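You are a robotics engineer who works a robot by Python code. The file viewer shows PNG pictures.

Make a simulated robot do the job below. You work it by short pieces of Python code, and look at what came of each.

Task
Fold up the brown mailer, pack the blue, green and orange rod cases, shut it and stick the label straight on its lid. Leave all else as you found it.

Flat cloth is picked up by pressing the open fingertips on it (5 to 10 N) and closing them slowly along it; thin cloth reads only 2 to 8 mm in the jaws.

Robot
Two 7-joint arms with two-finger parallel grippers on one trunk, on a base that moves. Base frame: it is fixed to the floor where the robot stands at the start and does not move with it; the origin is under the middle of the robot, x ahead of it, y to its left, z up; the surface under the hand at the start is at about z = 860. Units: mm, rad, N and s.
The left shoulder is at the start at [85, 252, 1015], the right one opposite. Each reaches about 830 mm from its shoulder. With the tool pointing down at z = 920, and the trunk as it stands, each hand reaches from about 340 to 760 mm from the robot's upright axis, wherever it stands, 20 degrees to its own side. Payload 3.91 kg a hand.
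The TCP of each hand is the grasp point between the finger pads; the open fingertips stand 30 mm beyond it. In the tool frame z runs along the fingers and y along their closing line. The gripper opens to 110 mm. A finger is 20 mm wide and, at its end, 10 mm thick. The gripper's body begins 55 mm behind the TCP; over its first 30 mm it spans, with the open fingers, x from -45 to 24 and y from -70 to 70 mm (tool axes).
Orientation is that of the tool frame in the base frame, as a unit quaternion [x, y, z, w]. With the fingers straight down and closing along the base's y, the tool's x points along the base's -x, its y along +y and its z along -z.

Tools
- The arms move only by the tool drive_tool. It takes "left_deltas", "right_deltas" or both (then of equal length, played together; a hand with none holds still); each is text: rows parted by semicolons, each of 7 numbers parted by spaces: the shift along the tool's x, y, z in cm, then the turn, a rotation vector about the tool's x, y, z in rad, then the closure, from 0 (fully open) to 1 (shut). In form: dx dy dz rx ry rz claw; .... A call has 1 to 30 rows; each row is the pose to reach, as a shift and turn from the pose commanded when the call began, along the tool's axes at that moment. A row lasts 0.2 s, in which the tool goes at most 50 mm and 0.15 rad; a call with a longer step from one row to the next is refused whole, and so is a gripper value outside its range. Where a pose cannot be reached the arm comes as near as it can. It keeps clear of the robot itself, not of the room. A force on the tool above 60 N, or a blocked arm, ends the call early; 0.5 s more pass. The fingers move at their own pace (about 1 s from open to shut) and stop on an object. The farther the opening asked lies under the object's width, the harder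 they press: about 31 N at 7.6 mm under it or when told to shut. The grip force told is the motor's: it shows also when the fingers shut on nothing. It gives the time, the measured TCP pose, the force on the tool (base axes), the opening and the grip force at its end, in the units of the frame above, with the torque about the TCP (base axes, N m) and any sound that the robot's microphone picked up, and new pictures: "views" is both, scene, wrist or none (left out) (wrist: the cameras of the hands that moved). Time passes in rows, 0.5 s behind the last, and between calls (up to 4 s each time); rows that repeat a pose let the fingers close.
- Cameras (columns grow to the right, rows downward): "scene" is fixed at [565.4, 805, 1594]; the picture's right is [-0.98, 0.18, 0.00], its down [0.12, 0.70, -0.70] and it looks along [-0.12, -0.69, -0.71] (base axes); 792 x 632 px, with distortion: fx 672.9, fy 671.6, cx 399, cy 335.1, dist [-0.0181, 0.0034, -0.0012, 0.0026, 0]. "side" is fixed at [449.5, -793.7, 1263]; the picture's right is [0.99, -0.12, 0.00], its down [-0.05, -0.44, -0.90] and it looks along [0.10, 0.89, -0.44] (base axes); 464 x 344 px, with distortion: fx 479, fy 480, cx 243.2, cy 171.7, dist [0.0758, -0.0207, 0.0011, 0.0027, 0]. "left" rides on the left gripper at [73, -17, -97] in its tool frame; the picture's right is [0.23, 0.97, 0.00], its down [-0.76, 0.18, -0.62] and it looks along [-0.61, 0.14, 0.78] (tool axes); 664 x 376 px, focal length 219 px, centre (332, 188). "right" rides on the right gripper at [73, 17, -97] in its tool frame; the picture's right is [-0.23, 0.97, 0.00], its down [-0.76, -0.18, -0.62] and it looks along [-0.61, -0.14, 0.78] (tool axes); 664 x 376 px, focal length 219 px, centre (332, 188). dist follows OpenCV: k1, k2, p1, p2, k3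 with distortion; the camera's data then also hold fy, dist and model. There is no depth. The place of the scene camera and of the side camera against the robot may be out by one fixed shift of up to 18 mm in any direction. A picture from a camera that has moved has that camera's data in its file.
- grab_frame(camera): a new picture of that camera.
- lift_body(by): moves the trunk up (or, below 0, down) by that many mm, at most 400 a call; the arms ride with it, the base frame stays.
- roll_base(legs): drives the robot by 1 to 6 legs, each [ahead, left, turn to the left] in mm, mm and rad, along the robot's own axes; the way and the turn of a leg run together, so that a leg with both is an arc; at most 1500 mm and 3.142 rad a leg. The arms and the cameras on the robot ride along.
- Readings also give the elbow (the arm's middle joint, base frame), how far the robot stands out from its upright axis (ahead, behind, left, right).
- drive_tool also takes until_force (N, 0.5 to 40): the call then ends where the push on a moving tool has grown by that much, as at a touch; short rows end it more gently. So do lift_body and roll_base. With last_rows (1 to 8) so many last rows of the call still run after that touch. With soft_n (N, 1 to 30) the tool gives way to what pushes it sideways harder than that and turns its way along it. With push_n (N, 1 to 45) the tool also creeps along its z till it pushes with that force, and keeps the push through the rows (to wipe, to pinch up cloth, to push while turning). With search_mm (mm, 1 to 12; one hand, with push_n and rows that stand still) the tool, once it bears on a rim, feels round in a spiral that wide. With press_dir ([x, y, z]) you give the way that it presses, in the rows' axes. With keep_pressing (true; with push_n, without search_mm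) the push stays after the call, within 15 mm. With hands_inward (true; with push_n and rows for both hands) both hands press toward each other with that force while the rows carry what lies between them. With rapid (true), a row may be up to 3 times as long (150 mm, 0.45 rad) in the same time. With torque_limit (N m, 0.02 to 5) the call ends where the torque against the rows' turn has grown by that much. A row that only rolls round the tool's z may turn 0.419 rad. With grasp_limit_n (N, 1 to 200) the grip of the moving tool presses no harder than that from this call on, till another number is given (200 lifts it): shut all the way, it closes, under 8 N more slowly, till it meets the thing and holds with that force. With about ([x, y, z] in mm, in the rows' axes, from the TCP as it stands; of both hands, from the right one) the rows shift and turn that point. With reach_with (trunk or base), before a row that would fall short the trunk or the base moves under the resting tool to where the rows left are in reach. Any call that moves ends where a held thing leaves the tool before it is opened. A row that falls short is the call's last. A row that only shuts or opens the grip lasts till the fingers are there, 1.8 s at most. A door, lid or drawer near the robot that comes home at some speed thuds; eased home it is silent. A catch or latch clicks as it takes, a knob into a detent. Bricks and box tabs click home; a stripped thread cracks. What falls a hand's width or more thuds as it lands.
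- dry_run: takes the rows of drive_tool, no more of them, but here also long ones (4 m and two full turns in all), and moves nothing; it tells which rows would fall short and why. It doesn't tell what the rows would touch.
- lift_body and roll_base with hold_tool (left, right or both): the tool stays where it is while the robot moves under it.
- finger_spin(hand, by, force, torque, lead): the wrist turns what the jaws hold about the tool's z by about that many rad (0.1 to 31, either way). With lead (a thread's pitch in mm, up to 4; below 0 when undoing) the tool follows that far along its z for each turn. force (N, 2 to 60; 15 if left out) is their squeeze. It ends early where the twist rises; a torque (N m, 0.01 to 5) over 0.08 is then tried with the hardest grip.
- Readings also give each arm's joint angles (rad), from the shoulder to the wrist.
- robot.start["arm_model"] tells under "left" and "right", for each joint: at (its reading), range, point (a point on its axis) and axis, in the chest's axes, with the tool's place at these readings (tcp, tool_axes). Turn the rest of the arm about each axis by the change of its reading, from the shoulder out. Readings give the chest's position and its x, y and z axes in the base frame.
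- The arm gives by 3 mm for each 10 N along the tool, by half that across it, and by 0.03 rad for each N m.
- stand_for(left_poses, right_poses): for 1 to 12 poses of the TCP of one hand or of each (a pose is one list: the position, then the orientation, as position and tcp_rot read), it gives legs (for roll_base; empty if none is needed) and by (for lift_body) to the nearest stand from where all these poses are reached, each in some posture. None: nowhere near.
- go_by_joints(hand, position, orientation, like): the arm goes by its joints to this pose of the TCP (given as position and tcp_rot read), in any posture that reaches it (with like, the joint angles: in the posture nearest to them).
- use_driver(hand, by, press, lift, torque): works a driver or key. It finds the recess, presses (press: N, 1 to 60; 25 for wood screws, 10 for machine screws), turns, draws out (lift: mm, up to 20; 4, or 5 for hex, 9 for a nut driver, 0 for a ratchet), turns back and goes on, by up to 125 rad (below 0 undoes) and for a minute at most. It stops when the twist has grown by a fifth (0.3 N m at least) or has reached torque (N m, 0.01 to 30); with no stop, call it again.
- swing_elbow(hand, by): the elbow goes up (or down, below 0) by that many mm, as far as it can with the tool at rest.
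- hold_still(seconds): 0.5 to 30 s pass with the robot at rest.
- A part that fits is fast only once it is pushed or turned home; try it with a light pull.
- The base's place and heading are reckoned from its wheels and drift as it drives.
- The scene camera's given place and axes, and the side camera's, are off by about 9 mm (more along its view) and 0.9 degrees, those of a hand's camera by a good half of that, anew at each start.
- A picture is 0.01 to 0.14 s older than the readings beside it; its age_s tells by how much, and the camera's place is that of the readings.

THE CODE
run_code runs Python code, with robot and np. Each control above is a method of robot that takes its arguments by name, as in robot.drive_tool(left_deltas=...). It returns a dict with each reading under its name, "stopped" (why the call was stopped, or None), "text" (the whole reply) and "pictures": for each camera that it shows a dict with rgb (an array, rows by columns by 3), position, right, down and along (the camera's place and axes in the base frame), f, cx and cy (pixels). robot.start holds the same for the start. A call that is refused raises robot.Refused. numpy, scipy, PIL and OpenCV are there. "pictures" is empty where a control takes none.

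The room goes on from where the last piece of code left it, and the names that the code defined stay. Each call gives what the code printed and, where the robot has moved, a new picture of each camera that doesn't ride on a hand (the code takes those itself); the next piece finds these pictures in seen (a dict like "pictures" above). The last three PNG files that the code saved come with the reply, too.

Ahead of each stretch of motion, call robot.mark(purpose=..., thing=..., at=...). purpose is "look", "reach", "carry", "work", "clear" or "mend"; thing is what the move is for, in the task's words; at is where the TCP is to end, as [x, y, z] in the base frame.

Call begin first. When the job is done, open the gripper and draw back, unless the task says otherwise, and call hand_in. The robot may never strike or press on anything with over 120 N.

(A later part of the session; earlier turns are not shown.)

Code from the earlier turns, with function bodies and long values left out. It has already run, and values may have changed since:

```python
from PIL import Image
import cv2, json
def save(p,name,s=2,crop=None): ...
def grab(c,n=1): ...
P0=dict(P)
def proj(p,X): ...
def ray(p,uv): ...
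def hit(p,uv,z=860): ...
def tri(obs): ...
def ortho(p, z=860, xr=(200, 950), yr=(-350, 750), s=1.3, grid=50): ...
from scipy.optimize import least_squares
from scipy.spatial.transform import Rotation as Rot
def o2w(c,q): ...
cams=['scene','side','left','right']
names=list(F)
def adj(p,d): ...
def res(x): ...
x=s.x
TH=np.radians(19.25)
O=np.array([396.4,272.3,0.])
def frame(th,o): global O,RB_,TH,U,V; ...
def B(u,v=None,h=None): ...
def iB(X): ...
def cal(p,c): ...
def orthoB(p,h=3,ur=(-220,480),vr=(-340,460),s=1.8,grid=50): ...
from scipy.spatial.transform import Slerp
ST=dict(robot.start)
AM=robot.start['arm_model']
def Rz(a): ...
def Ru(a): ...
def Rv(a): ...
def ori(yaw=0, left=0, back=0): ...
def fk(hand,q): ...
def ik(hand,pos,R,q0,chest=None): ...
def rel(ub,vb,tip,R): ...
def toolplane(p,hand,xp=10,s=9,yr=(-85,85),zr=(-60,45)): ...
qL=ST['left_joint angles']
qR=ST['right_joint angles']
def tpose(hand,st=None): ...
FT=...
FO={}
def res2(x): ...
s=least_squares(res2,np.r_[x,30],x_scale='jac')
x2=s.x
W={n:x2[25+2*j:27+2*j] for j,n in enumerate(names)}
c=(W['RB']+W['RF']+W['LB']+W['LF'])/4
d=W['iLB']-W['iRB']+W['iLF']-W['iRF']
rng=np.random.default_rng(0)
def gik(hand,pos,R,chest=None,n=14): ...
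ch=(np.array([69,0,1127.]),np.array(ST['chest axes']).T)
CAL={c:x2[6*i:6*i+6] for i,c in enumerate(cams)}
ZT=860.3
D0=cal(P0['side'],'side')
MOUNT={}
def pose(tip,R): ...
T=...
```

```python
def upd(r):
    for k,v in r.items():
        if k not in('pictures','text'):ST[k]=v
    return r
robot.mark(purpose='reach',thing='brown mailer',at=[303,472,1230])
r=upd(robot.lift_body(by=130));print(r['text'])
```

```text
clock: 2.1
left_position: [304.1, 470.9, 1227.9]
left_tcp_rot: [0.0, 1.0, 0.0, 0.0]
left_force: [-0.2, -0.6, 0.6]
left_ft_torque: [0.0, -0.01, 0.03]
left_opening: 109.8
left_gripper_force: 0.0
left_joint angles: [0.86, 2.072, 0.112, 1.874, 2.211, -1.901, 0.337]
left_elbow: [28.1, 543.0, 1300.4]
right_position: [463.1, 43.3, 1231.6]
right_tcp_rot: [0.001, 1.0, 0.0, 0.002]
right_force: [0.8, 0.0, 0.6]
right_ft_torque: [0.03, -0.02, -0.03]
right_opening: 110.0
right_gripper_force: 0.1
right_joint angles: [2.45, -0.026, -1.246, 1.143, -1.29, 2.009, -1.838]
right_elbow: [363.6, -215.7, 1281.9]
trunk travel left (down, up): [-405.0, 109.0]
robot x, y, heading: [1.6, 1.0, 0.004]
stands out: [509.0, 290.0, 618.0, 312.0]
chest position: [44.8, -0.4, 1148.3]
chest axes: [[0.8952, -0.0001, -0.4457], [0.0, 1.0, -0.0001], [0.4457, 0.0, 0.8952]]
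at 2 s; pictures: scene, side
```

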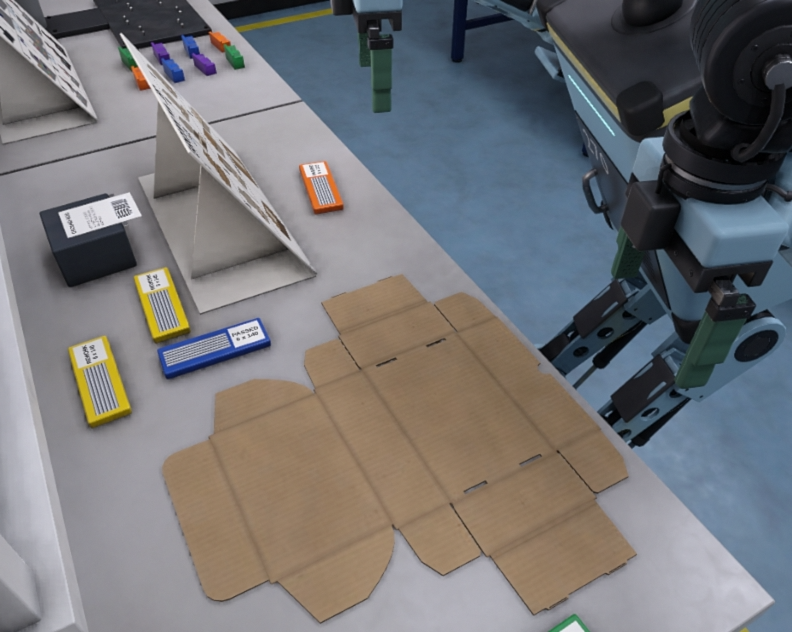

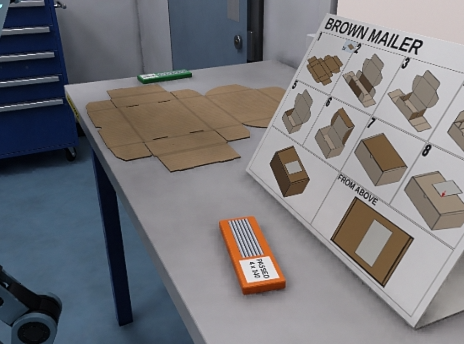

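```python
def hand_pic(h,n=3):
    p=grab(h,n);pos,R=tpose(h);t,M=MOUNT[h];q=dict(p)
    q['raw']={k:p[k] for k in('position','right','down','along')}
    q['position']=pos+R@t;A=R@M;q['right'],q['down'],q['along']=A.T;q['tp']=(pos,R);return q
L1=hand_pic('left',5);R1=hand_pic('right',5);S1=cal(grab('scene',5),'scene');D1=cal(grab('side',5),'side')
def leg_to(u,v,heading):
    x,y,a=ST['robot x, y, heading'];t=B(u,v,0)[:2]-[x,y];c,s_=np.cos(a),np.sin(a)
    d=np.array([c*t[0]+s_*t[1],-s_*t[0]+c*t[1]]);w=heading-a
    if abs(w)>1e-3:
        M=np.array([[np.sin(w),-(1-np.cos(w))],[1-np.cos(w),np.sin(w)]])/w;d=np.linalg.solve(M,d)
    return [float(d[0]),float(d[1]),float(w)]
leg=leg_to(-428,-40,TH);print(leg)
robot.mark(purpose='reach',thing='brown mailer',at=list(B(-125,430,368)))
r=upd(robot.roll_base(legs=[leg]));print(r['text'])
L2=hand_pic('left',5);R2=hand_pic('right',5)
Image.fromarray(np.hstack([orthoB(L1,2,(-200,420),(-320,400),1.05),orthoB(R1,2,(-200,420),(-320,400),1.05)])).save('a.png')
Image.fromarray(np.hstack([orthoB(L2,2,(-200,420),(-320,400),1.05),orthoB(R2,2,(-200,420),(-320,400),1.05)])).save('b.png')
print(iB([*ST['robot x, y, heading'][:2],0]))
```

```text
[19.653833127485452, 92.40934704237819, 0.33110321638291124]
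clock: 4.1
left_position: [131.4, 637.4, 1228.3]
left_tcp_rot: [-0.17, 0.985, -0.001, 0.0]
left_force: [0.3, 0.0, -0.5]
left_ft_torque: [0.02, -0.03, -0.04]
left_opening: 109.8
left_gripper_force: 0.1
left_joint angles: [0.864, 2.072, 0.112, 1.873, 2.211, -1.901, 0.335]
left_elbow: [-151.2, 612.3, 1302.9]
right_position: [426.9, 288.9, 1230.9]
right_tcp_rot: [-0.17, 0.986, 0.0, 0.0]
right_force: [0.1, -0.6, 0.0]
right_ft_torque: [0.01, -0.01, 0.0]
right_opening: 110.0
right_gripper_force: 0.1
right_joint angles: [2.45, -0.026, -1.246, 1.143, -1.29, 2.009, -1.838]
right_elbow: [417.6, 11.1, 1284.2]
trunk travel left (down, up): [-403.0, 111.0]
robot x, y, heading: [0.7, 98.1, 0.341]
stands out: [508.0, 290.0, 618.0, 313.0]
chest position: [46.9, 107.6, 1149.2]
chest axes: [[0.8433, 0.3004, -0.4456], [-0.3354, 0.9421, 0.0004], [0.4199, 0.1491, 0.8952]]
[-431.373  -35.511 -860.3  ]
at 4 s; pictures: scene, side, a.png, b.png
```

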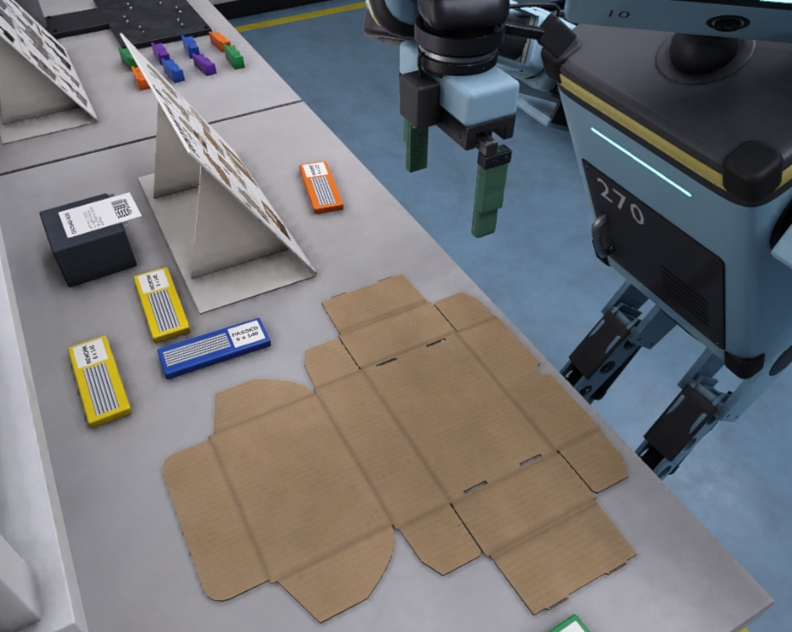

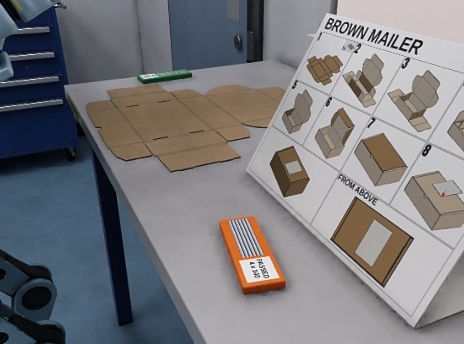

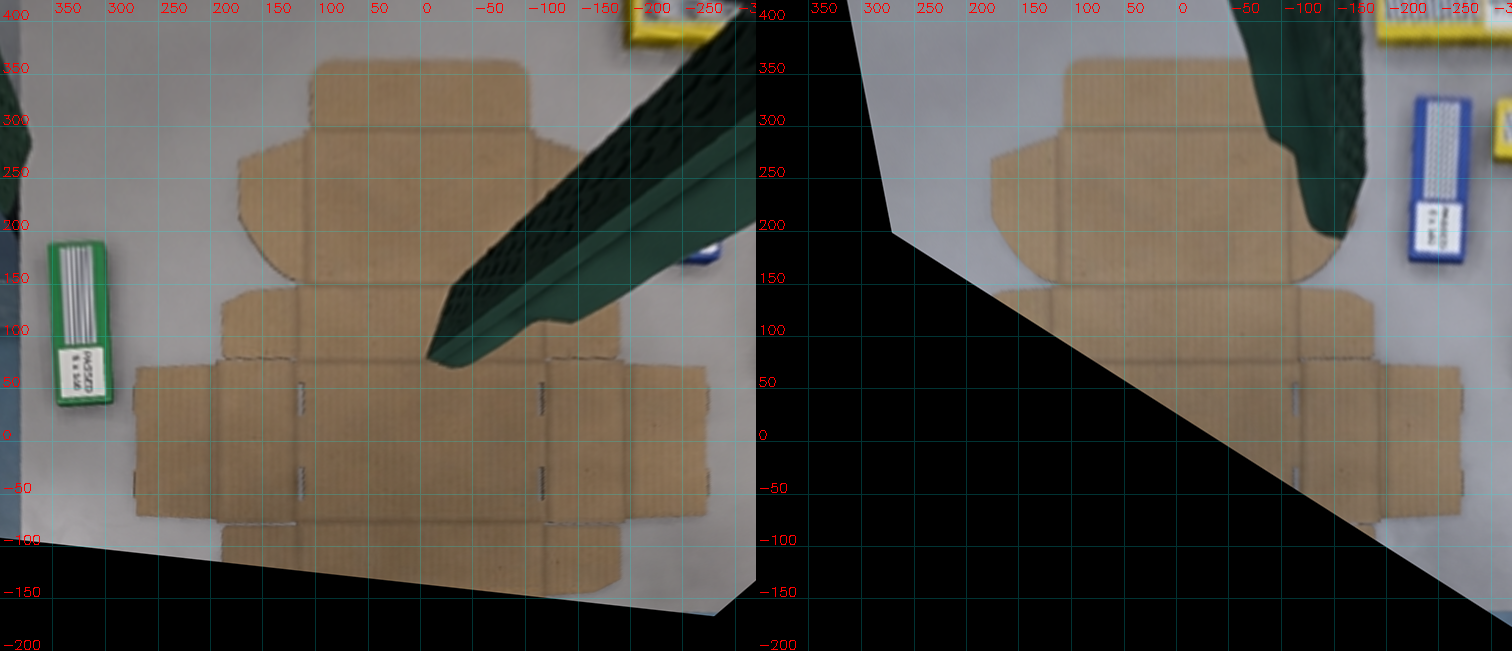

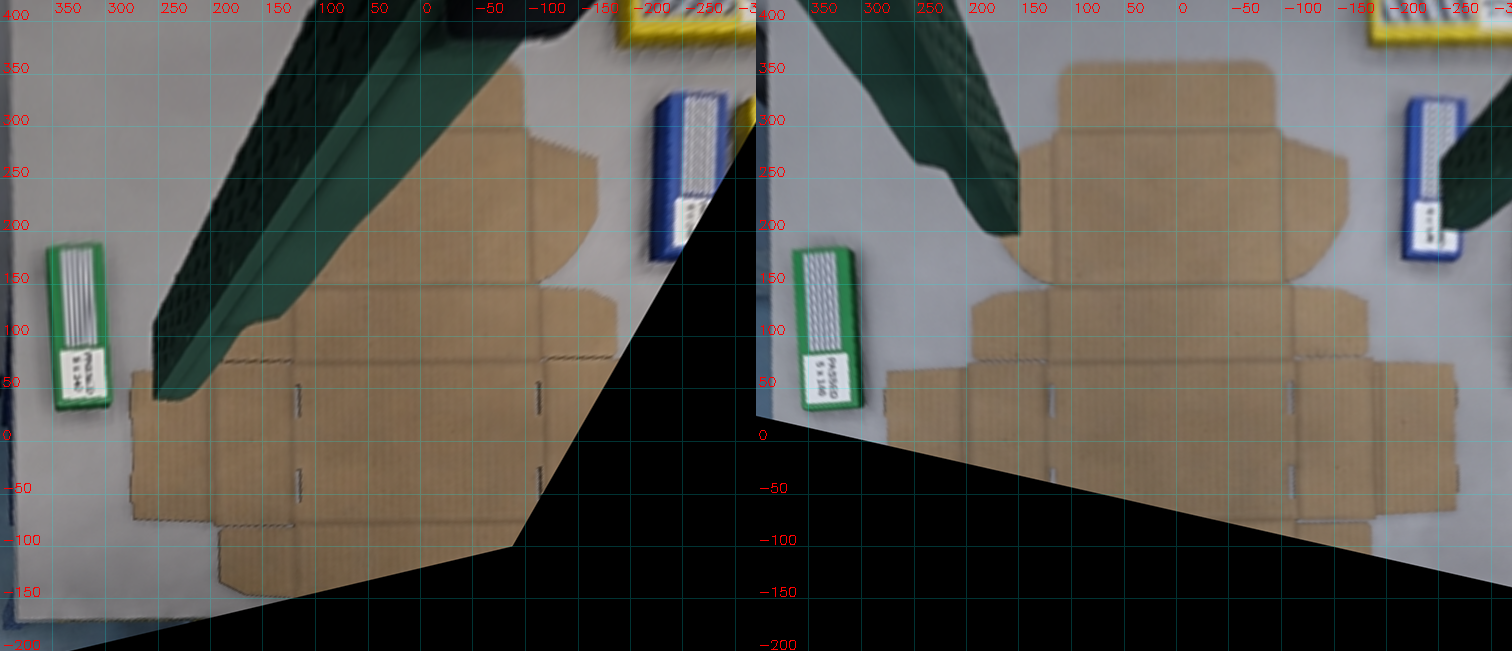

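```python
def patch(p,u,v,half,h=1.8,s=3):
    a=np.arange(-half,half+1e-6,1/s);Vv,Uu=np.meshgrid(v+a,u+a)
    Wd=O+Uu[...,None]*U+Vv[...,None]*V+np.array([0,0,ZT+h]);uv=proj(p,Wd).astype(np.float32)
    Hh,Ww=p['rgb'].shape[:2]
    if uv.min()<1 or uv[...,0].max()>Ww-2 or uv[...,1].max()>Hh-2:return None
    im=cv2.remap(p['rgb'],uv[...,0],uv[...,1],cv2.INTER_CUBIC).astype(np.float32)
    if (im.sum(-1)<130).mean()>.03:return None
    return cv2.GaussianBlur(im[...,2],(0,0),3)
feat=[(sg*1,) for sg in()]
feat=[(u,sg*v) for sg in(1,-1) for u,v in[(72,272),(-70,272),(78,194),(-78,193),(135,188),(-133,188),(152,125),(270,173),(297,110),(360,100),(41,115),(-40,115)]]
Lraw0=dict(P0['left']);Rraw0=dict(P0['right'])
def withmount(p,h,tp):
    q=dict(p);t,M=MOUNT[h];q['position']=tp[0]+tp[1]@t;q['right'],q['down'],q['along']=(tp[1]@M).T;q['tp']=tp;return q
L0=withmount(P0['left'],'left',tpose('left',robot.start));R0=withmount(P0['right'],'right',tpose('right',robot.start))
VI=[('left',0,L0),('right',0,R0),('left',0,L1),('right',0,R1),('left',1,L2),('right',1,R2)]
def match(p,ref=S1):
    out={}
    for j,(u,v) in enumerate(feat):
        t=patch(ref,u,v,19);a=patch(p,u,v,29)
        if t is None or a is None:continue
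        m=cv2.matchTemplate(a,t,cv2.TM_CCOEFF_NORMED);i=np.unravel_index(m.argmax(),m.shape)
        if m.max()>(.9 if abs(v)!=115 else .6) and 0<min(i) and max(i)<m.shape[0]-1 and abs(v)!=115:
            out[j]=proj(p,B(u+i[0]/3-10,v+i[1]/3-10,1.8))
    return out
MT=[match(p) for _,_,p in VI];print([len(m) for m in MT])
SO={j:proj(S1,B(u,v,1.8)) for j,(u,v) in enumerate(feat)}
def mcam(p,h,d):
    t,M=MOUNT[h];tp=p['tp'];q=dict(p);q['position']=tp[0]+tp[1]@(t+d[:3]);q['right'],q['down'],q['along']=(tp[1]@Rot.from_rotvec(d[3:]).as_matrix()@M).T;return q
def res3(x):
    dm={'left':x[:6],'right':x[6:12]};ds=x[12:18];z=x[18];dr=x[19:22];r=[]
    Pp=np.c_[x[22:].reshape(-1,2),np.full(len(feat),z)]
    Pn=(Pp-O)@Rz(np.degrees(dr[2])).T+O+[dr[0],dr[1],0]
    for (h,ep,p),m in zip(VI,MT):
        C=mcam(p,h,dm[h])
        for j,uv in m.items():r+=list((proj(C,(Pn if ep else Pp)[j])-uv)/.4)
    C=adj(S1,ds)
    for j,uv in SO.items():r+=list((proj(C,Pp[j])-uv)/.3)
    for h,p in(('left',L0),('right',R0)):
        C=mcam(p,h,dm[h]);pp,R=p['tp']
        for a,uv in FO[h]:r+=list((proj(C,pp+R@np.array([a[0],a[1],29]))-uv)/1.)
    r+=list(x[:12]/np.tile([3,3,3,.006,.006,.006],2))+list(ds/[10,10,10,.01,.01,.01]);return np.array(r)
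x0=np.r_[np.zeros(18),862,0,0,0,np.concatenate([B(u,v,0)[:2] for u,v in feat])]
s=least_squares(res3,x0,x_scale='jac',loss='soft_l1');y=s.x;print(s.cost,len(s.fun));print(y[:18].reshape(3,6),y[18:22])
Pp=np.c_[y[22:].reshape(-1,2),np.full(len(feat),y[18])]
print(np.array([iB(p)[:2] for p in Pp])-np.array(feat))
```

```text
[6, 5, 13, 7, 5, 10]
26.67006114155417 174
[[-0.187 -0.587  0.787 -0.003 -0.001 -0.   ]
 [ 0.65   1.301  0.24   0.006 -0.003  0.003]
 [ 3.687 -3.115 -0.466  0.003  0.003 -0.002]] [858.543  -1.482   2.828   0.011]
[[-0.081 -1.769]
 [-0.496 -1.443]
 [-0.244 -1.908]
 [-0.947 -1.929]
 [ 0.199 -2.201]
 [-1.075 -1.791]
 [-0.059 -1.962]
 [ 0.628 -2.216]
 [ 0.632 -2.527]
 [ 0.862 -2.59 ]
 [-0.238 -2.103]
 [-0.579 -2.037]
 [-0.668 -2.632]
 [-0.101 -2.122]
 [-0.497 -1.812]
 [-0.657 -2.244]
 [ 0.346 -1.722]
 [-0.741 -2.05 ]
 [-0.094 -1.953]
 [ 0.225 -2.023]
 [ 0.372 -2.027]
 [ 0.458 -2.141]
 [-0.251 -2.164]
 [-0.491 -2.143]]
at 4 s; pictures: none, as the robot has not moved
```

```python
for h,d in(('left',y[:6]),('right',y[6:12])):
    t,M=MOUNT[h];MOUNT[h]=(t+d[:3],Rot.from_rotvec(d[3:]).as_matrix()@M)
def geo(p):return {k:np.array(p[k]) for k in('position','right','down','along')}
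def moveg(g,dr,c):
    R=Rz(np.degrees(dr[2]));return dict(position=R@(g['position']-c)+c+[dr[0],dr[1],0],right=R@g['right'],down=R@g['down'],along=R@g['along'])
GS={'scene':moveg(geo(adj(S1,y[12:18])),y[19:22],O),'side':moveg(geo(D1),y[19:22],O)}
GS['side']['position']=GS['side']['position']-2*V+[0,0,-3]
frame(TH+y[21],(O-1.6*V)[:2]+y[19:21]);ZT=858.0
def pic(c,n=3):
    if c in GS: p=grab(c,n);p.update(GS[c]);return p
    return hand_pic(c,n)
CMD={h:[*tpose(h),0.] for h in('left','right')}
def wp(pt,R,claw,tp=(0,0,30)):
    Rw=RB_@R;return (B(pt)-Rw@np.array(tp,float),Rw,claw)
def dense(h,wps,step,rstep):
    cur=CMD[h];cost=[0];pts=[tuple(cur)]+list(wps)
    for a,b in zip(pts,pts[1:]):
        cost.append(cost[-1]+max(np.linalg.norm(b[0]-a[0])/step,np.linalg.norm(Rot.from_matrix(a[1].T@b[1]).as_rotvec())/rstep,abs(b[2]-a[2])/.25,1e-3))
    return pts,np.array(cost)
def sample(pts,cost,n):
    ts=np.linspace(0,cost[-1],n+1)[1:];sl=Slerp(cost,Rot.from_matrix([p[1] for p in pts]));Pm=np.array([p[0] for p in pts])
    return [(np.array([np.interp(t,cost,Pm[:,k]) for k in range(3)]),sl(min(t,cost[-1])).as_matrix(),float(np.interp(t,cost,[p[2] for p in pts]))) for t in ts]
def rows(h,seq):
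    p0,R0_,_=CMD[h]
    return ';'.join(' '.join('%.4f'%a for a in(*(R0_.T@(p-p0)/10),*Rot.from_matrix(R0_.T@R).as_rotvec(),min(1,max(0,c)))) for p,R,c in seq)
def tipB(h,tp=(0,0,30)):
    p,R=tpose(h);return iB(p+R@np.array(tp,float))
def rep(r=None,hs=('left','right')):
    if r is not None and r.get('stopped'):print('STOPPED:',r['stopped'])
    if r is not None:
        known=('clock','left_','right_','trunk','robot x','stands','chest')
        for l in r['text'].split('\n'):
            if l and not l.startswith(known):print('  >',l)
    for h in hs:
        p,R=tpose(h);print(h,'tip',tipB(h).round(1),'F',(RB_.T@np.array(ST[h+'_force'])).round(1),'T',(RB_.T@np.array(ST[h+'_ft_torque'])).round(2),'open',ST[h+'_opening'],ST[h+'_gripper_force'],'err',(RB_.T@(p-CMD[h][0])).round(1),round(float(np.degrees(Rot.from_matrix(R@CMD[h][1].T).magnitude())),1),'q',np.round(ST[h+'_joint angles'],2),'elb',iB(ST[h+'_elbow']).round())
def go(left=None,right=None,step=40,rstep=.13,dry=False,exact=False,hold=0,quiet=False,**kw):
    W_={h:w for h,w in(('left',left),('right',right)) if w}
    if exact: S={h:list(w) for h,w in W_.items()}
    else:
        D={h:dense(h,w,step,rstep) for h,w in W_.items()};n=int(np.ceil(max(c[-1] for _,c in D.values())-1e-6));n=max(n,1)
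        S={h:sample(*D[h],n) for h in D}
    for h in S:S[h]+=[S[h][-1]]*hold
    n=len(next(iter(S.values())))
    if dry:
        k=int(np.ceil(n/30));r=robot.dry_run(**{h+'_deltas':rows(h,S[h][::-1][::k][::-1]) for h in S});print(n,'rows',r['text']);return r
    for i in range(0,n,30):
        r=upd(robot.drive_tool(**{h+'_deltas':rows(h,S[h][i:i+30]) for h in S},**kw))
        for h in S:
            e=S[h][i:i+30][-1];p,R=tpose(h)
            if r['stopped'] or 'push_n' in kw or 'soft_n' in kw:CMD[h]=[p,R,e[2]]
            else:CMD[h]=list(e)
        if r['stopped']:break
    if not quiet:rep(r,tuple(S))
    return r
def mark(purpose,thing,w):robot.mark(purpose=purpose,thing=thing,at=[float(a) for a in w[0]])
rep()
RH=ori(0,-30);RLf=ori(-90,0,2.5);IN_M=(0,-55,30);IN_P=(0,55,30)
wR=[wp((20,-45,120),RH,1),wp((20,-45,20),RH,1)]
wL=[wp((-150,200,150),ori(-60),0,IN_M),wp((-155,75,60),RLf,0,IN_M),wp((-155,70,15),RLf,0,IN_M)]
go(wL,wR,dry=True)
```

```text
left tip [-125.5  430.6  340.3] F [ 0.3 -0.1 -0.5] T [ 0.01 -0.04 -0.04] open 109.8 0.1 err [0. 0. 0.] 0.0 q [ 0.86  2.07  0.11  1.87  2.21 -1.9   0.34] elb [-400.  503.  445.]
right tip [ 34.4   2.6 342.9] F [-0.1 -0.6  0. ] T [ 0.01 -0.01  0.  ] open 110.0 0.1 err [0. 0. 0.] 0.0 q [ 2.45 -0.03 -1.25  1.14 -1.29  2.01 -1.84] elb [ -69. -256.  426.]
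14 rows every row is in reach
at 4 s; pictures: scene, side
```

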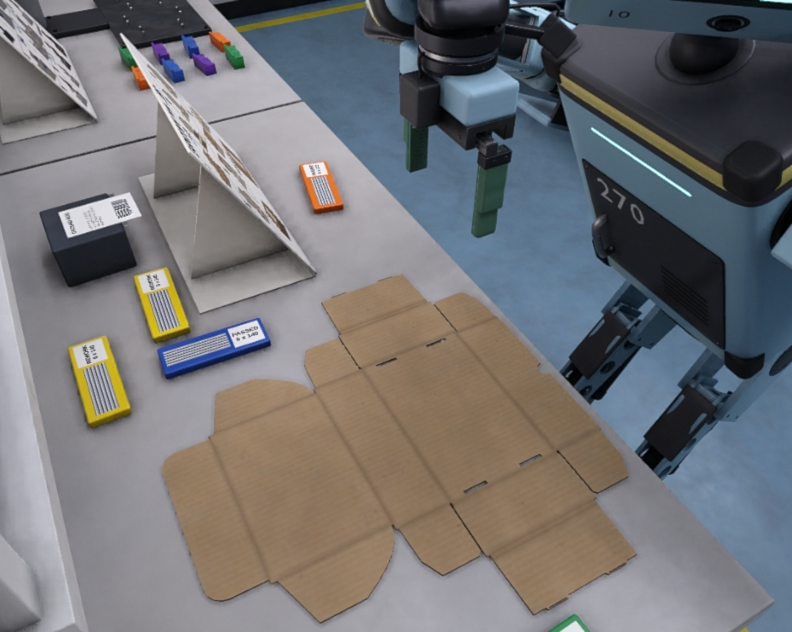

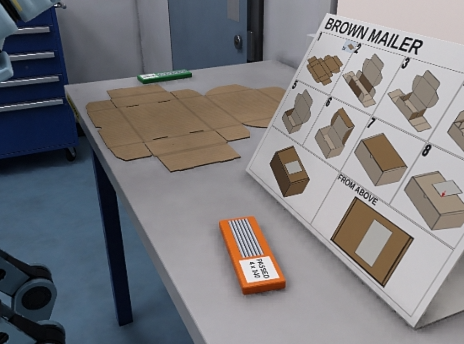

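```python
mark('reach','brown mailer (front wall)',wL[-1])
go(wL,wR)
L3=pic('left');R3=pic('right')
save(L3,'l.png');save(R3,'r.png')
Image.fromarray(np.hstack([orthoB(L3,2,(-200,100),(-150,200),2.2),orthoB(R3,2,(-100,200),(-200,150),2.2)])).save('a.png')
```

```text
> left joints allow a turn about the tool's z of: [3.142, -2.793]
  > right joints allow a turn about the tool's z of: [4.887, -1.047]
left tip [-100.4   70.9   17.7] F [-0.  -0.3  0. ] T [ 0.    0.   -0.02] open 109.8 0.0 err [-0.5  0.9  0.3] 0.2 q [-1.06  2.56  1.36  2.37  1.42 -1.43  0.24] elb [-72. 372. 286.]
right tip [ 17.5 -42.7  21.6] F [ 0.4  0.3 -0.2] T [-0.04  0.03 -0.01] open 0.0 23.8 err [-2.6  2.4  1.6] 0.2 q [ 1.8   0.57 -1.5   1.93 -1.65  1.07 -1.83] elb [ -77. -445.  216.]
at 8 s; pictures: scene, side, l.png, r.png, a.png
```

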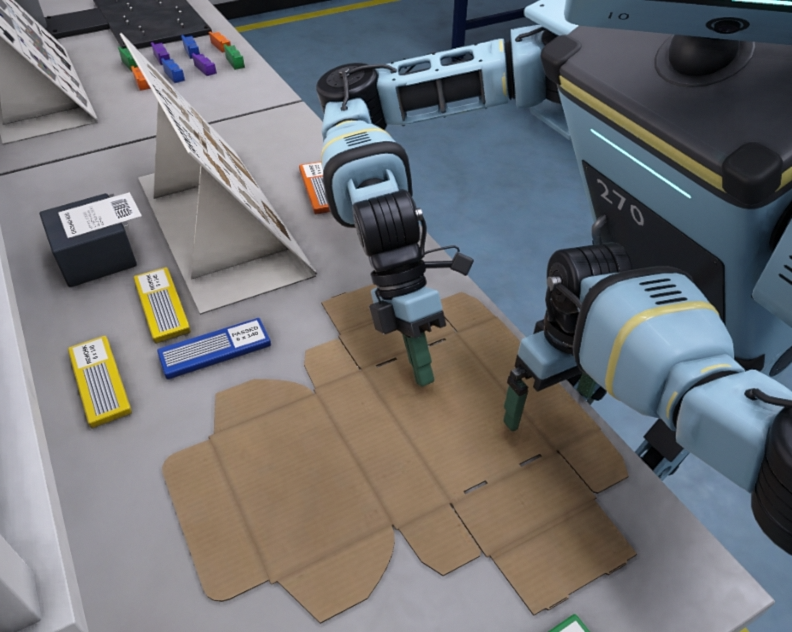

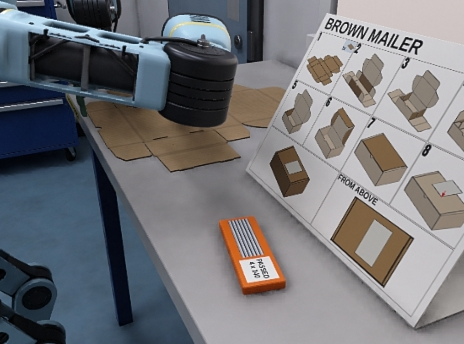

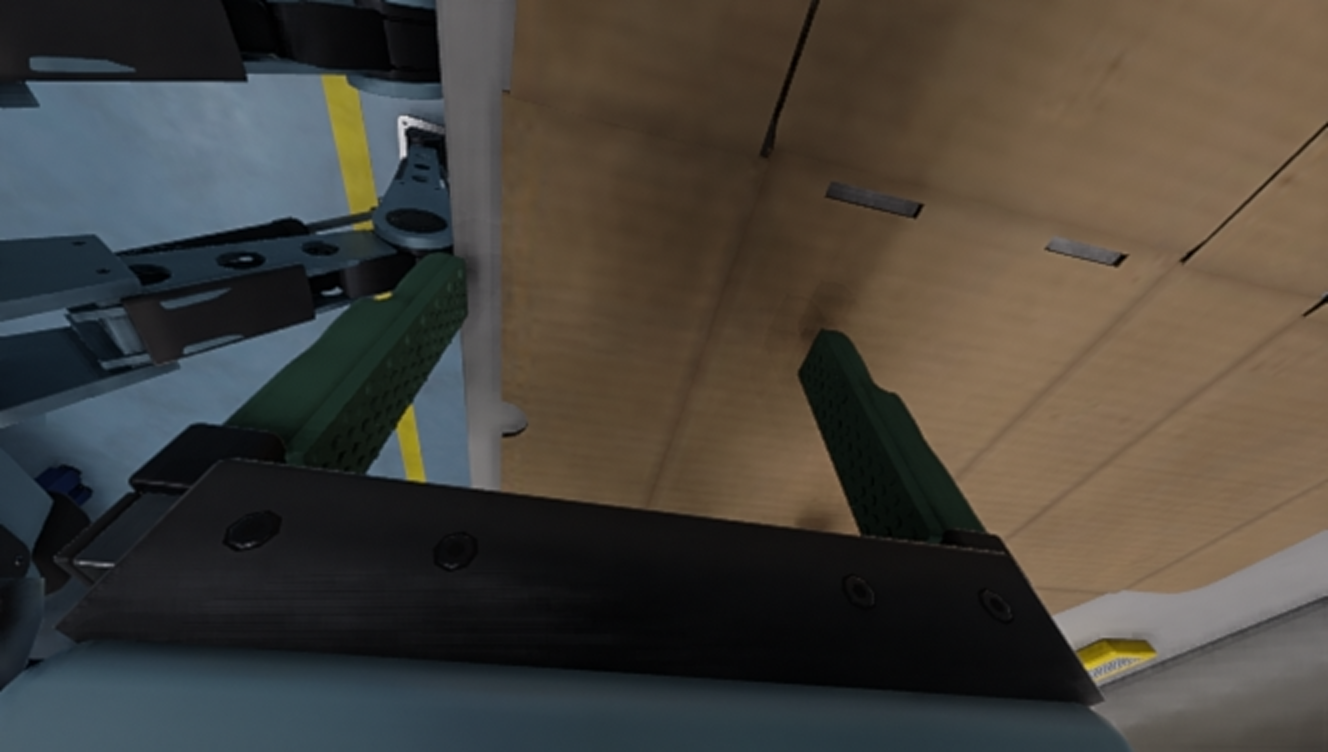

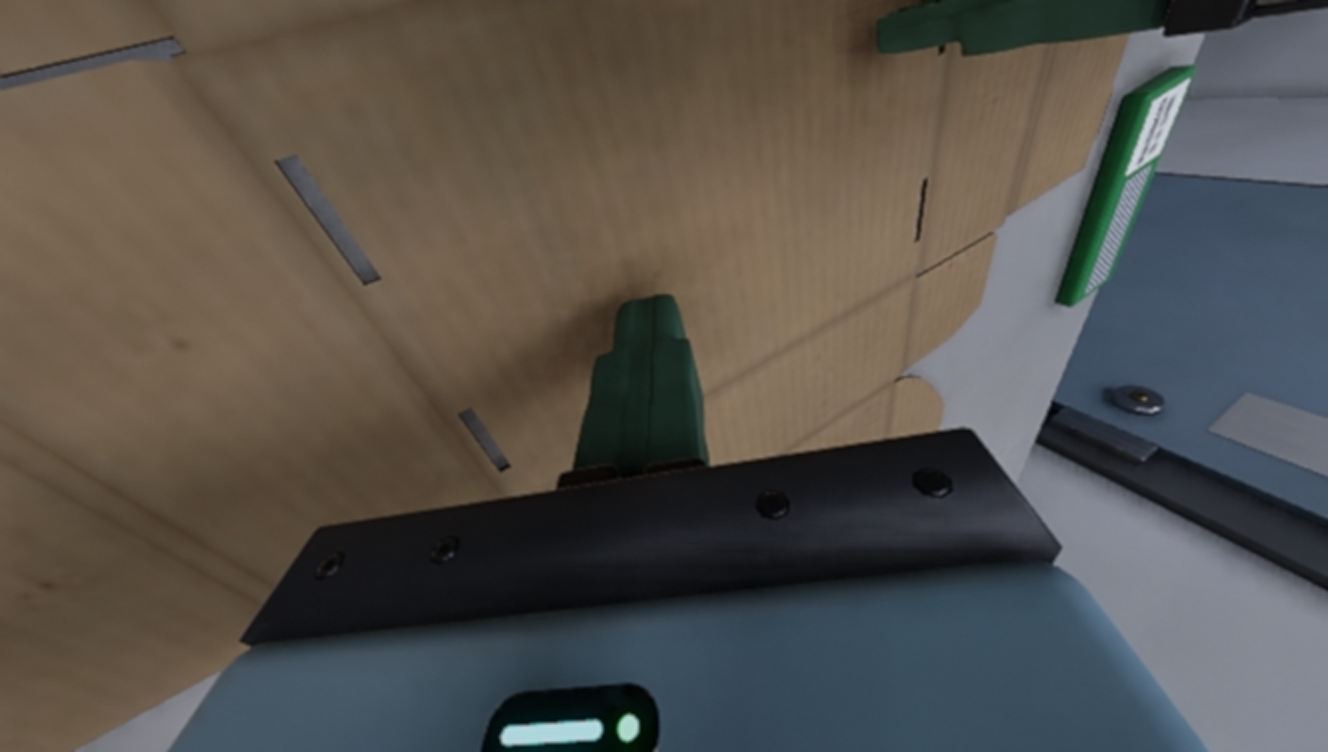

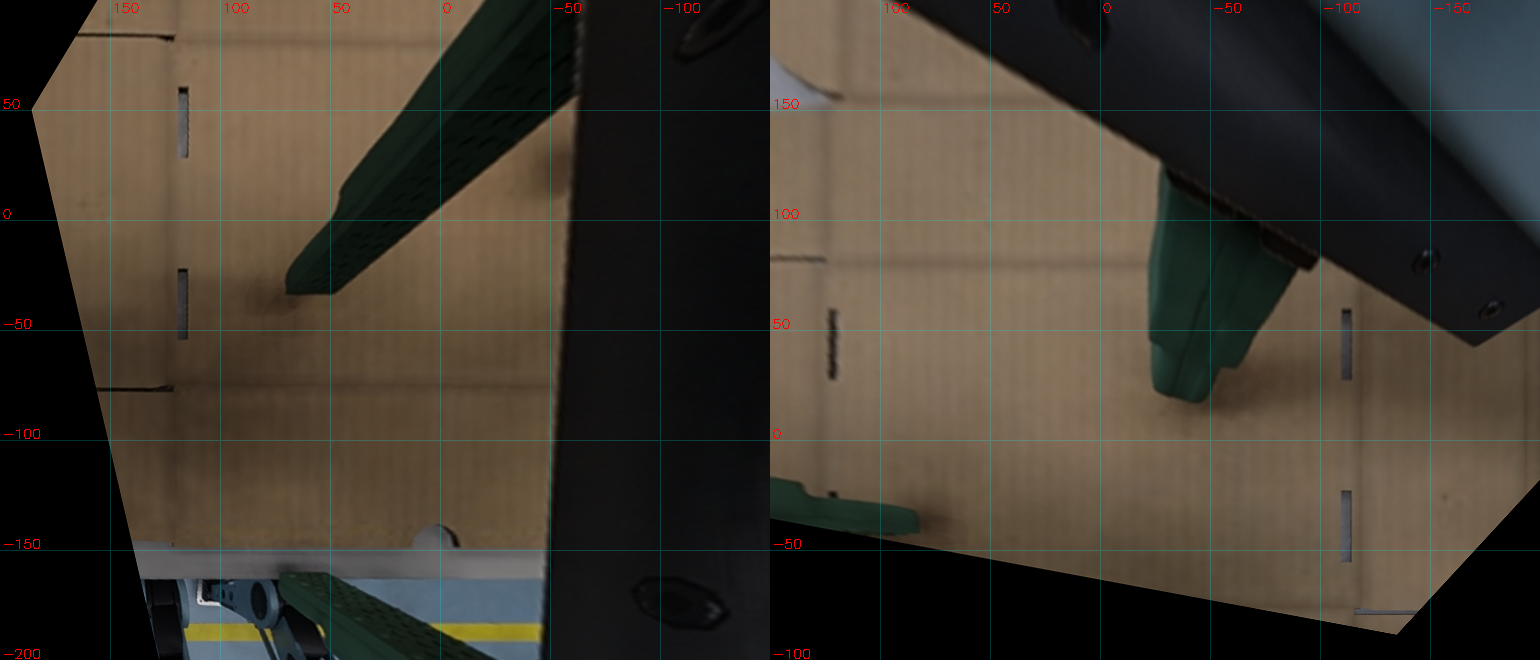

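```python
def sync(h):
    p,R=tpose(h);CMD[h]=[p,R,CMD[h][2]]
sync('left');sync('right')
w=wp((18,-43,-4),RH,1);mark('work','brown mailer (hold the floor down)',w)
go(right=[w],step=2.5,until_force=14)
w=wp((-154,70,-3),RLf,0,IN_M);mark('reach','brown mailer (front wall edge)',w)
go(left=[w],step=1.5,until_force=2.5)
print(tipB('left',IN_M));rep()
```

```text
STOPPED: stopped in row 10 (right hand): the force on the tool changed by as much as was asked; the commanded pose now lies on the row's line, as far along as the tool got
  > right joints allow a turn about the tool's z of: [4.887, -1.047]
  > stopped in row 10 (right hand): the force on the tool changed by as much as was asked; the commanded pose now lies on the row's line, as far along as the tool got
right tip [ 18.9 -44.5  10.1] F [0.7 0.3 4.5] T [0.01 0.01 0.  ] open 0.0 23.9 err [0. 0. 0.] 0.0 q [ 1.78  0.57 -1.51  1.92 -1.67  1.06 -1.84] elb [ -81. -445.  207.]
STOPPED: stopped in row 10 (left hand): the force on the tool changed by as much as was asked; the commanded pose now lies on the row's line, as far along as the tool got
  > left joints allow a turn about the tool's z of: [3.142, -2.793]
  > stopped in row 10 (left hand): the force on the tool changed by as much as was asked; the commanded pose now lies on the row's line, as far along as the tool got
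left tip [-100.6   69.7    4.8] F [-1.1 -0.6  0.6] T [-0.01  0.06 -0.02] open 109.8 0.1 err [0. 0. 0.] 0.0 q [-1.1   2.56  1.36  2.37  1.38 -1.43  0.24] elb [-70. 370. 277.]
[-155.512   69.625    2.449]
left tip [-100.6   69.7    4.8] F [-1.1 -0.6  0.6] T [-0.01  0.06 -0.02] open 109.8 0.1 err [0. 0. 0.] 0.0 q [-1.1   2.56  1.36  2.37  1.38 -1.43  0.24] elb [-70. 370. 277.]
right tip [ 18.9 -44.5  10.3] F [-0.4  0.1  1.4] T [ 0.02 -0.02  0.  ] open 0.0 24.4 err [0.  0.  0.2] 0.0 q [ 1.78  0.57 -1.51  1.92 -1.67  1.06 -1.84] elb [ -81. -445.  207.]
at 13 s; pictures: scene, side
```

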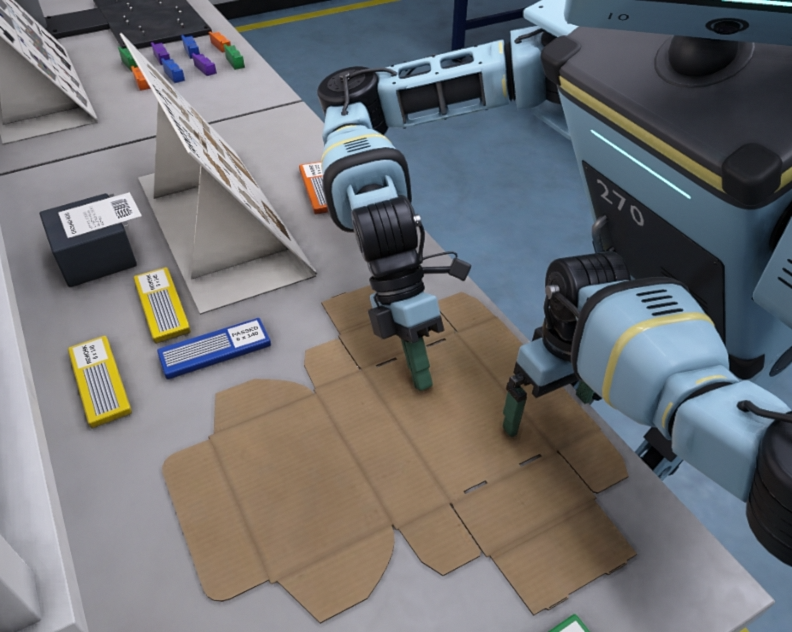

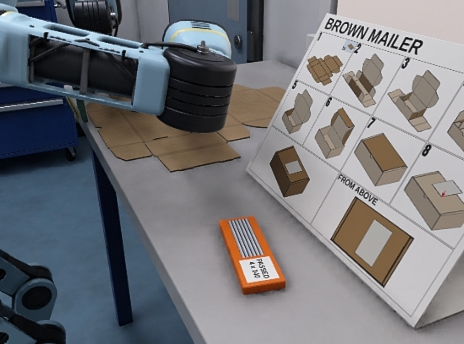

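```python
def dz(h,d,claw=None):
    p,R,c=CMD[h];return (p+RB_@np.array(d,float),R,c if claw is None else claw)
ZT=860.0
sync('right');w=dz('right',(0,0,-5));mark('work','brown mailer (hold the floor down)',w)
go(right=[w],step=2.5,hold=1)
def arcF(a,r=72,v=70):
    a=np.radians(a);return (-76-r*np.cos(a),v,0.5+r*np.sin(a))
go(left=[wp(arcF(a),RLf,0,IN_M) for a in(0,15,30,45)]+[wp(arcF(a,58),RLf,0,IN_M) for a in(60,90,120,135)],step=12,dry=True)
L4=pic('left');save(L4,'l.png',4,(150,40,400,280))
Image.fromarray(orthoB(L4,1.5,(-180,60),(-60,160),4,10)).save('a.png')
```

```text
> right joints allow a turn about the tool's z of: [4.887, -1.047]
right tip [ 18.5 -45.1   5.9] F [-0.4 -1.1 10. ] T [0.04 0.03 0.01] open 0.0 24.2 err [-0.4 -0.6  2.6] 0.1 q [ 1.78  0.57 -1.51  1.92 -1.67  1.06 -1.85] elb [ -83. -447.  205.]
14 rows left hand would fall short: row 14 (row 14: joint 2 at its end (1 is at the shoulder); short by 12.0 mm and 0.0 rad; another posture of the arm reaches the last pose; with reach_with the robot looks for a place from which the rows are in reach)
at 13 s; pictures: scene, side, l.png, a.png
```

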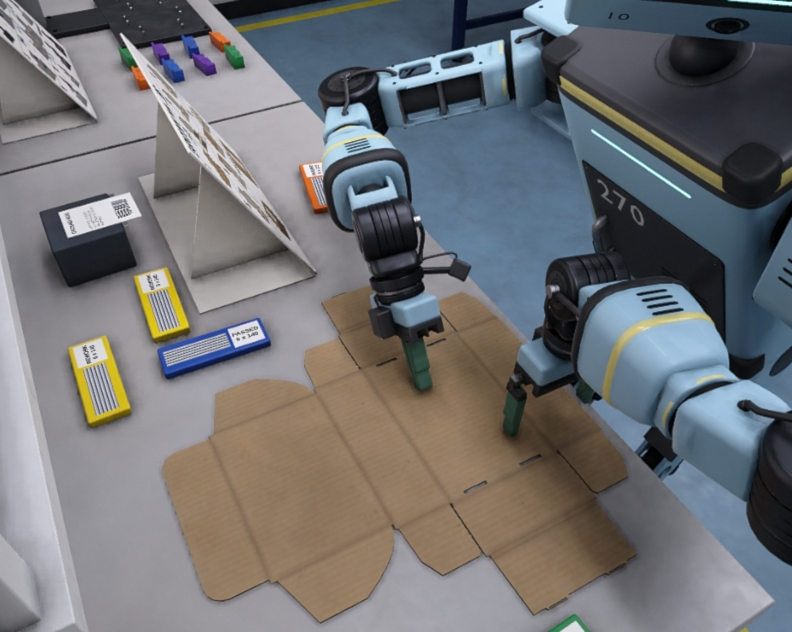

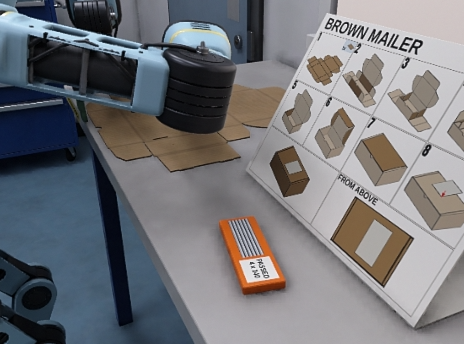

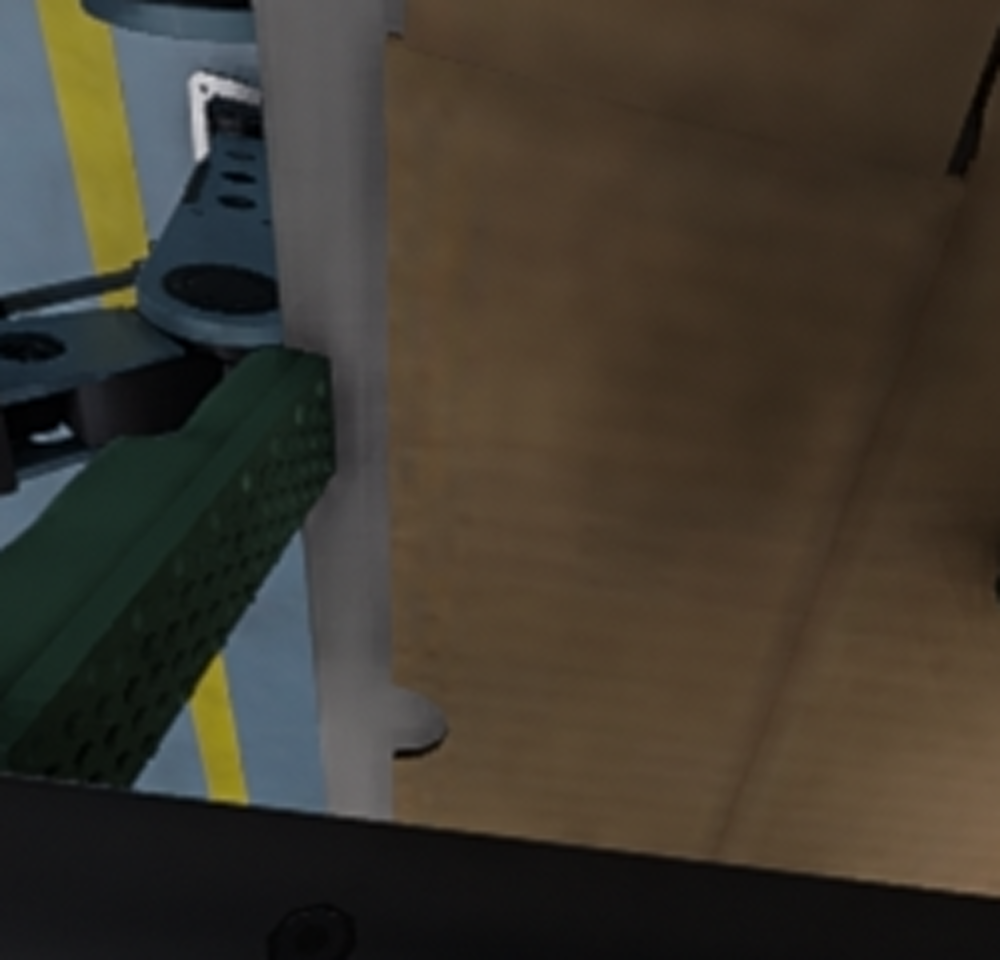

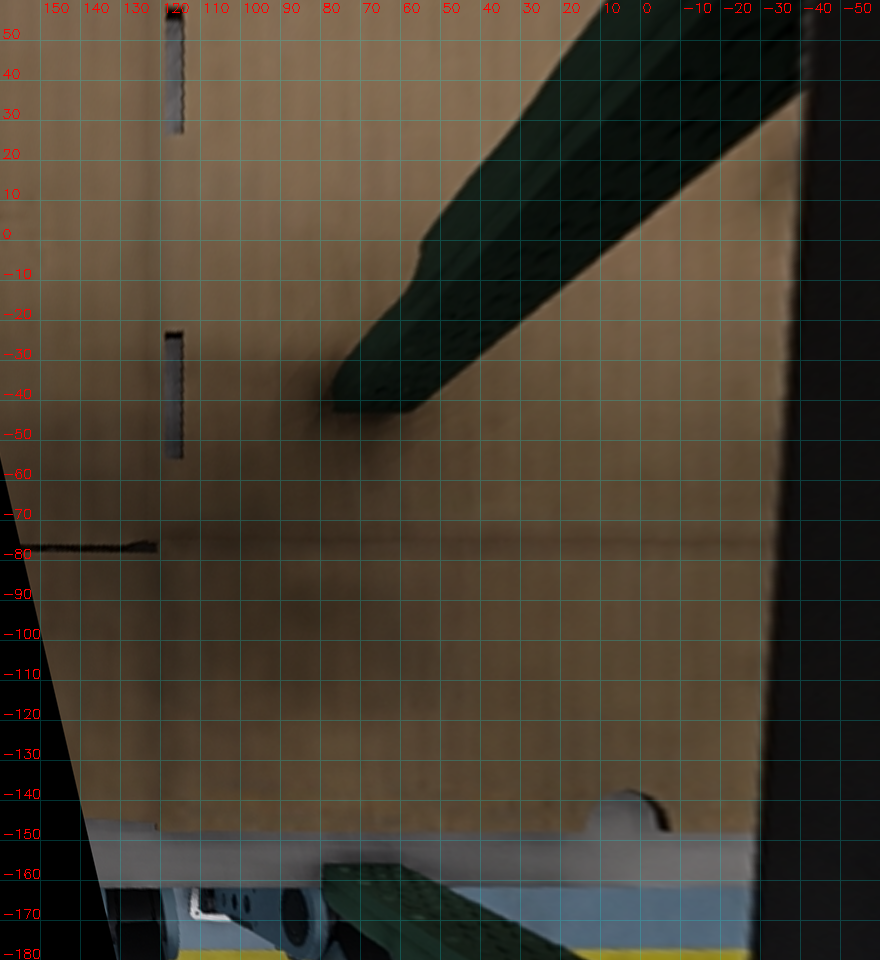

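```python
sync('left');print(tipB('left',IN_M))
w0=dz('left',(1,0,-0.6));w=dz('left',(9.2,0,-0.6));mark('work','brown mailer (front wall edge)',w)
go(left=[w0,w],right=[dz('right',(0,0,-2))],step=2.5,hold=2)
print(tipB('left',IN_M))
L4=pic('left');save(L4,'l.png',4,(150,40,400,280))
```

```text
[-155.587   69.601    0.461]
  > left joints allow a turn about the tool's z of: [3.142, -2.793]
  > right joints allow a turn about the tool's z of: [4.887, -1.047]
left tip [-92.7  67.7   3.8] F [-2.5  0.2 -0.5] T [ 0.04  0.11 -0.01] open 109.8 0.1 err [-1.2 -2.   1.5] 0.1 q [-1.1   2.56  1.36  2.34  1.39 -1.42  0.2 ] elb [-73. 372. 276.]
right tip [ 18.6 -45.1   5.4] F [ 0.  -1.4 12.9] T [ 0.09  0.03 -0.01] open 0.0 24.0 err [-0.4 -0.7  4.1] 0.3 q [ 1.77  0.58 -1.51  1.92 -1.67  1.05 -1.85] elb [ -84. -449.  203.]
[-147.639   67.713    1.424]
at 15 s; pictures: scene, side, l.png
```

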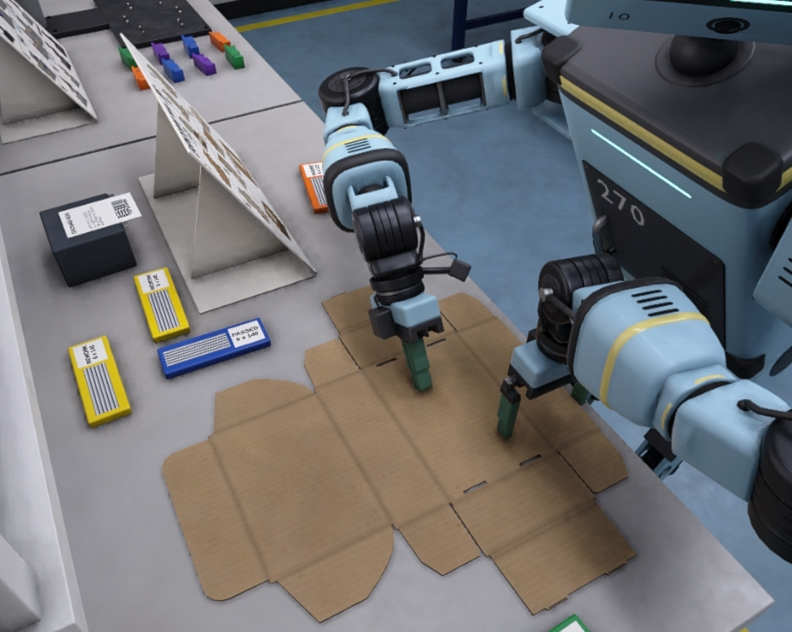

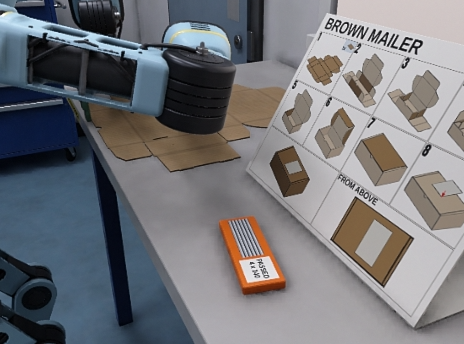

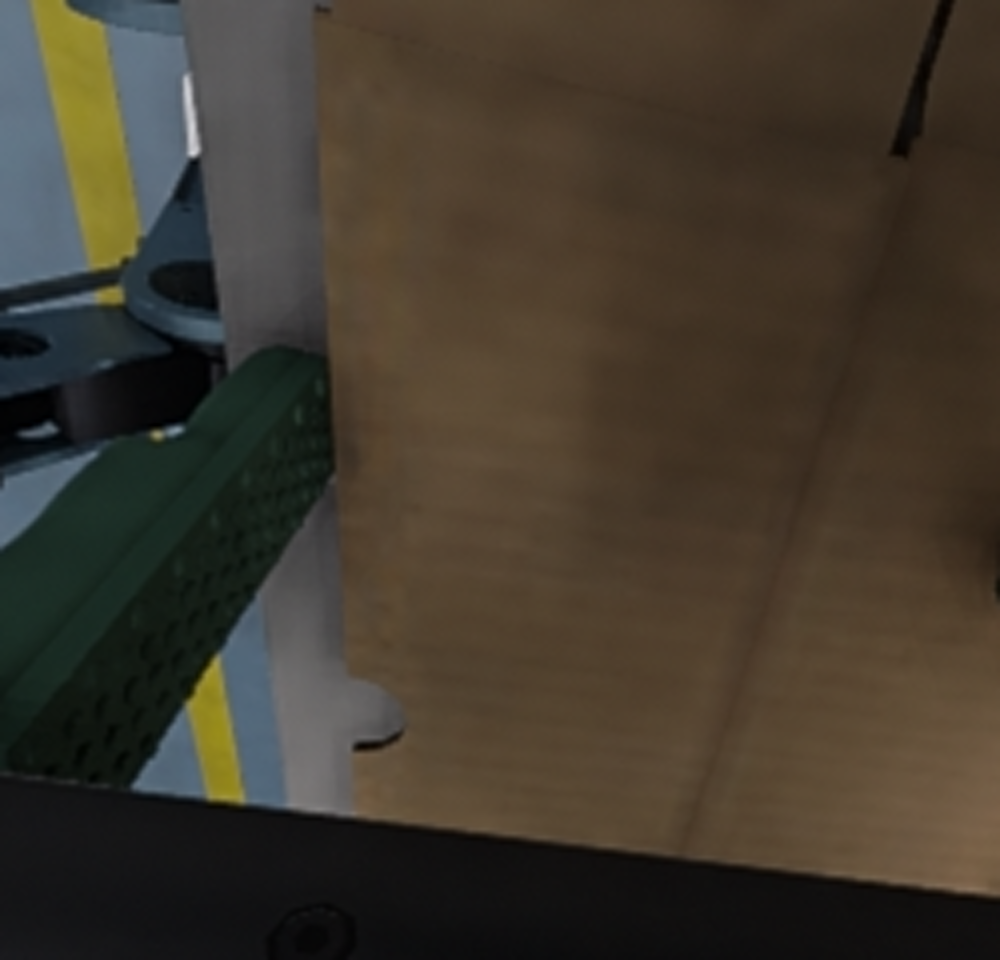

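```python
def arcF(a,r=72,v=68):
    a=np.radians(a);return (-76-r*np.cos(a),v,0.5+r*np.sin(a))
ws=[dz('left',(0.8,0,-1.0))]+[wp(arcF(a,r,70),RLf,0,IN_M) for a,r in((2,69.3),(5,69.2),(10,69),(16,69),(22,68.7))]
mark('work','brown mailer (front wall up)',ws[-1])
go(left=ws,exact=True,hold=1)
print(tipB('left',IN_M));rep(None,('right',))
L4=pic('left');save(L4,'l.png',2)
```

```text
> left joints allow a turn about the tool's z of: [3.142, -2.793]
left tip [-84.4  69.4  29.1] F [-0.3 -0.8  0.2] T [-0.02  0.03 -0.01] open 109.8 0.1 err [ 0.3 -0.6  0.5] 0.3 q [-0.98  2.56  1.33  2.33  1.49 -1.38  0.18] elb [-74. 374. 310.]
[-139.307   69.321   26.514]
right tip [ 19.1 -45.1   5.4] F [ 0.3 -0.9 13. ] T [ 0.05 -0.03 -0.03] open 0.0 24.0 err [ 0.1 -0.7  4.1] 0.3 q [ 1.77  0.58 -1.51  1.91 -1.68  1.05 -1.85] elb [ -83. -447.  203.]
at 17 s; pictures: scene, side, l.png
```

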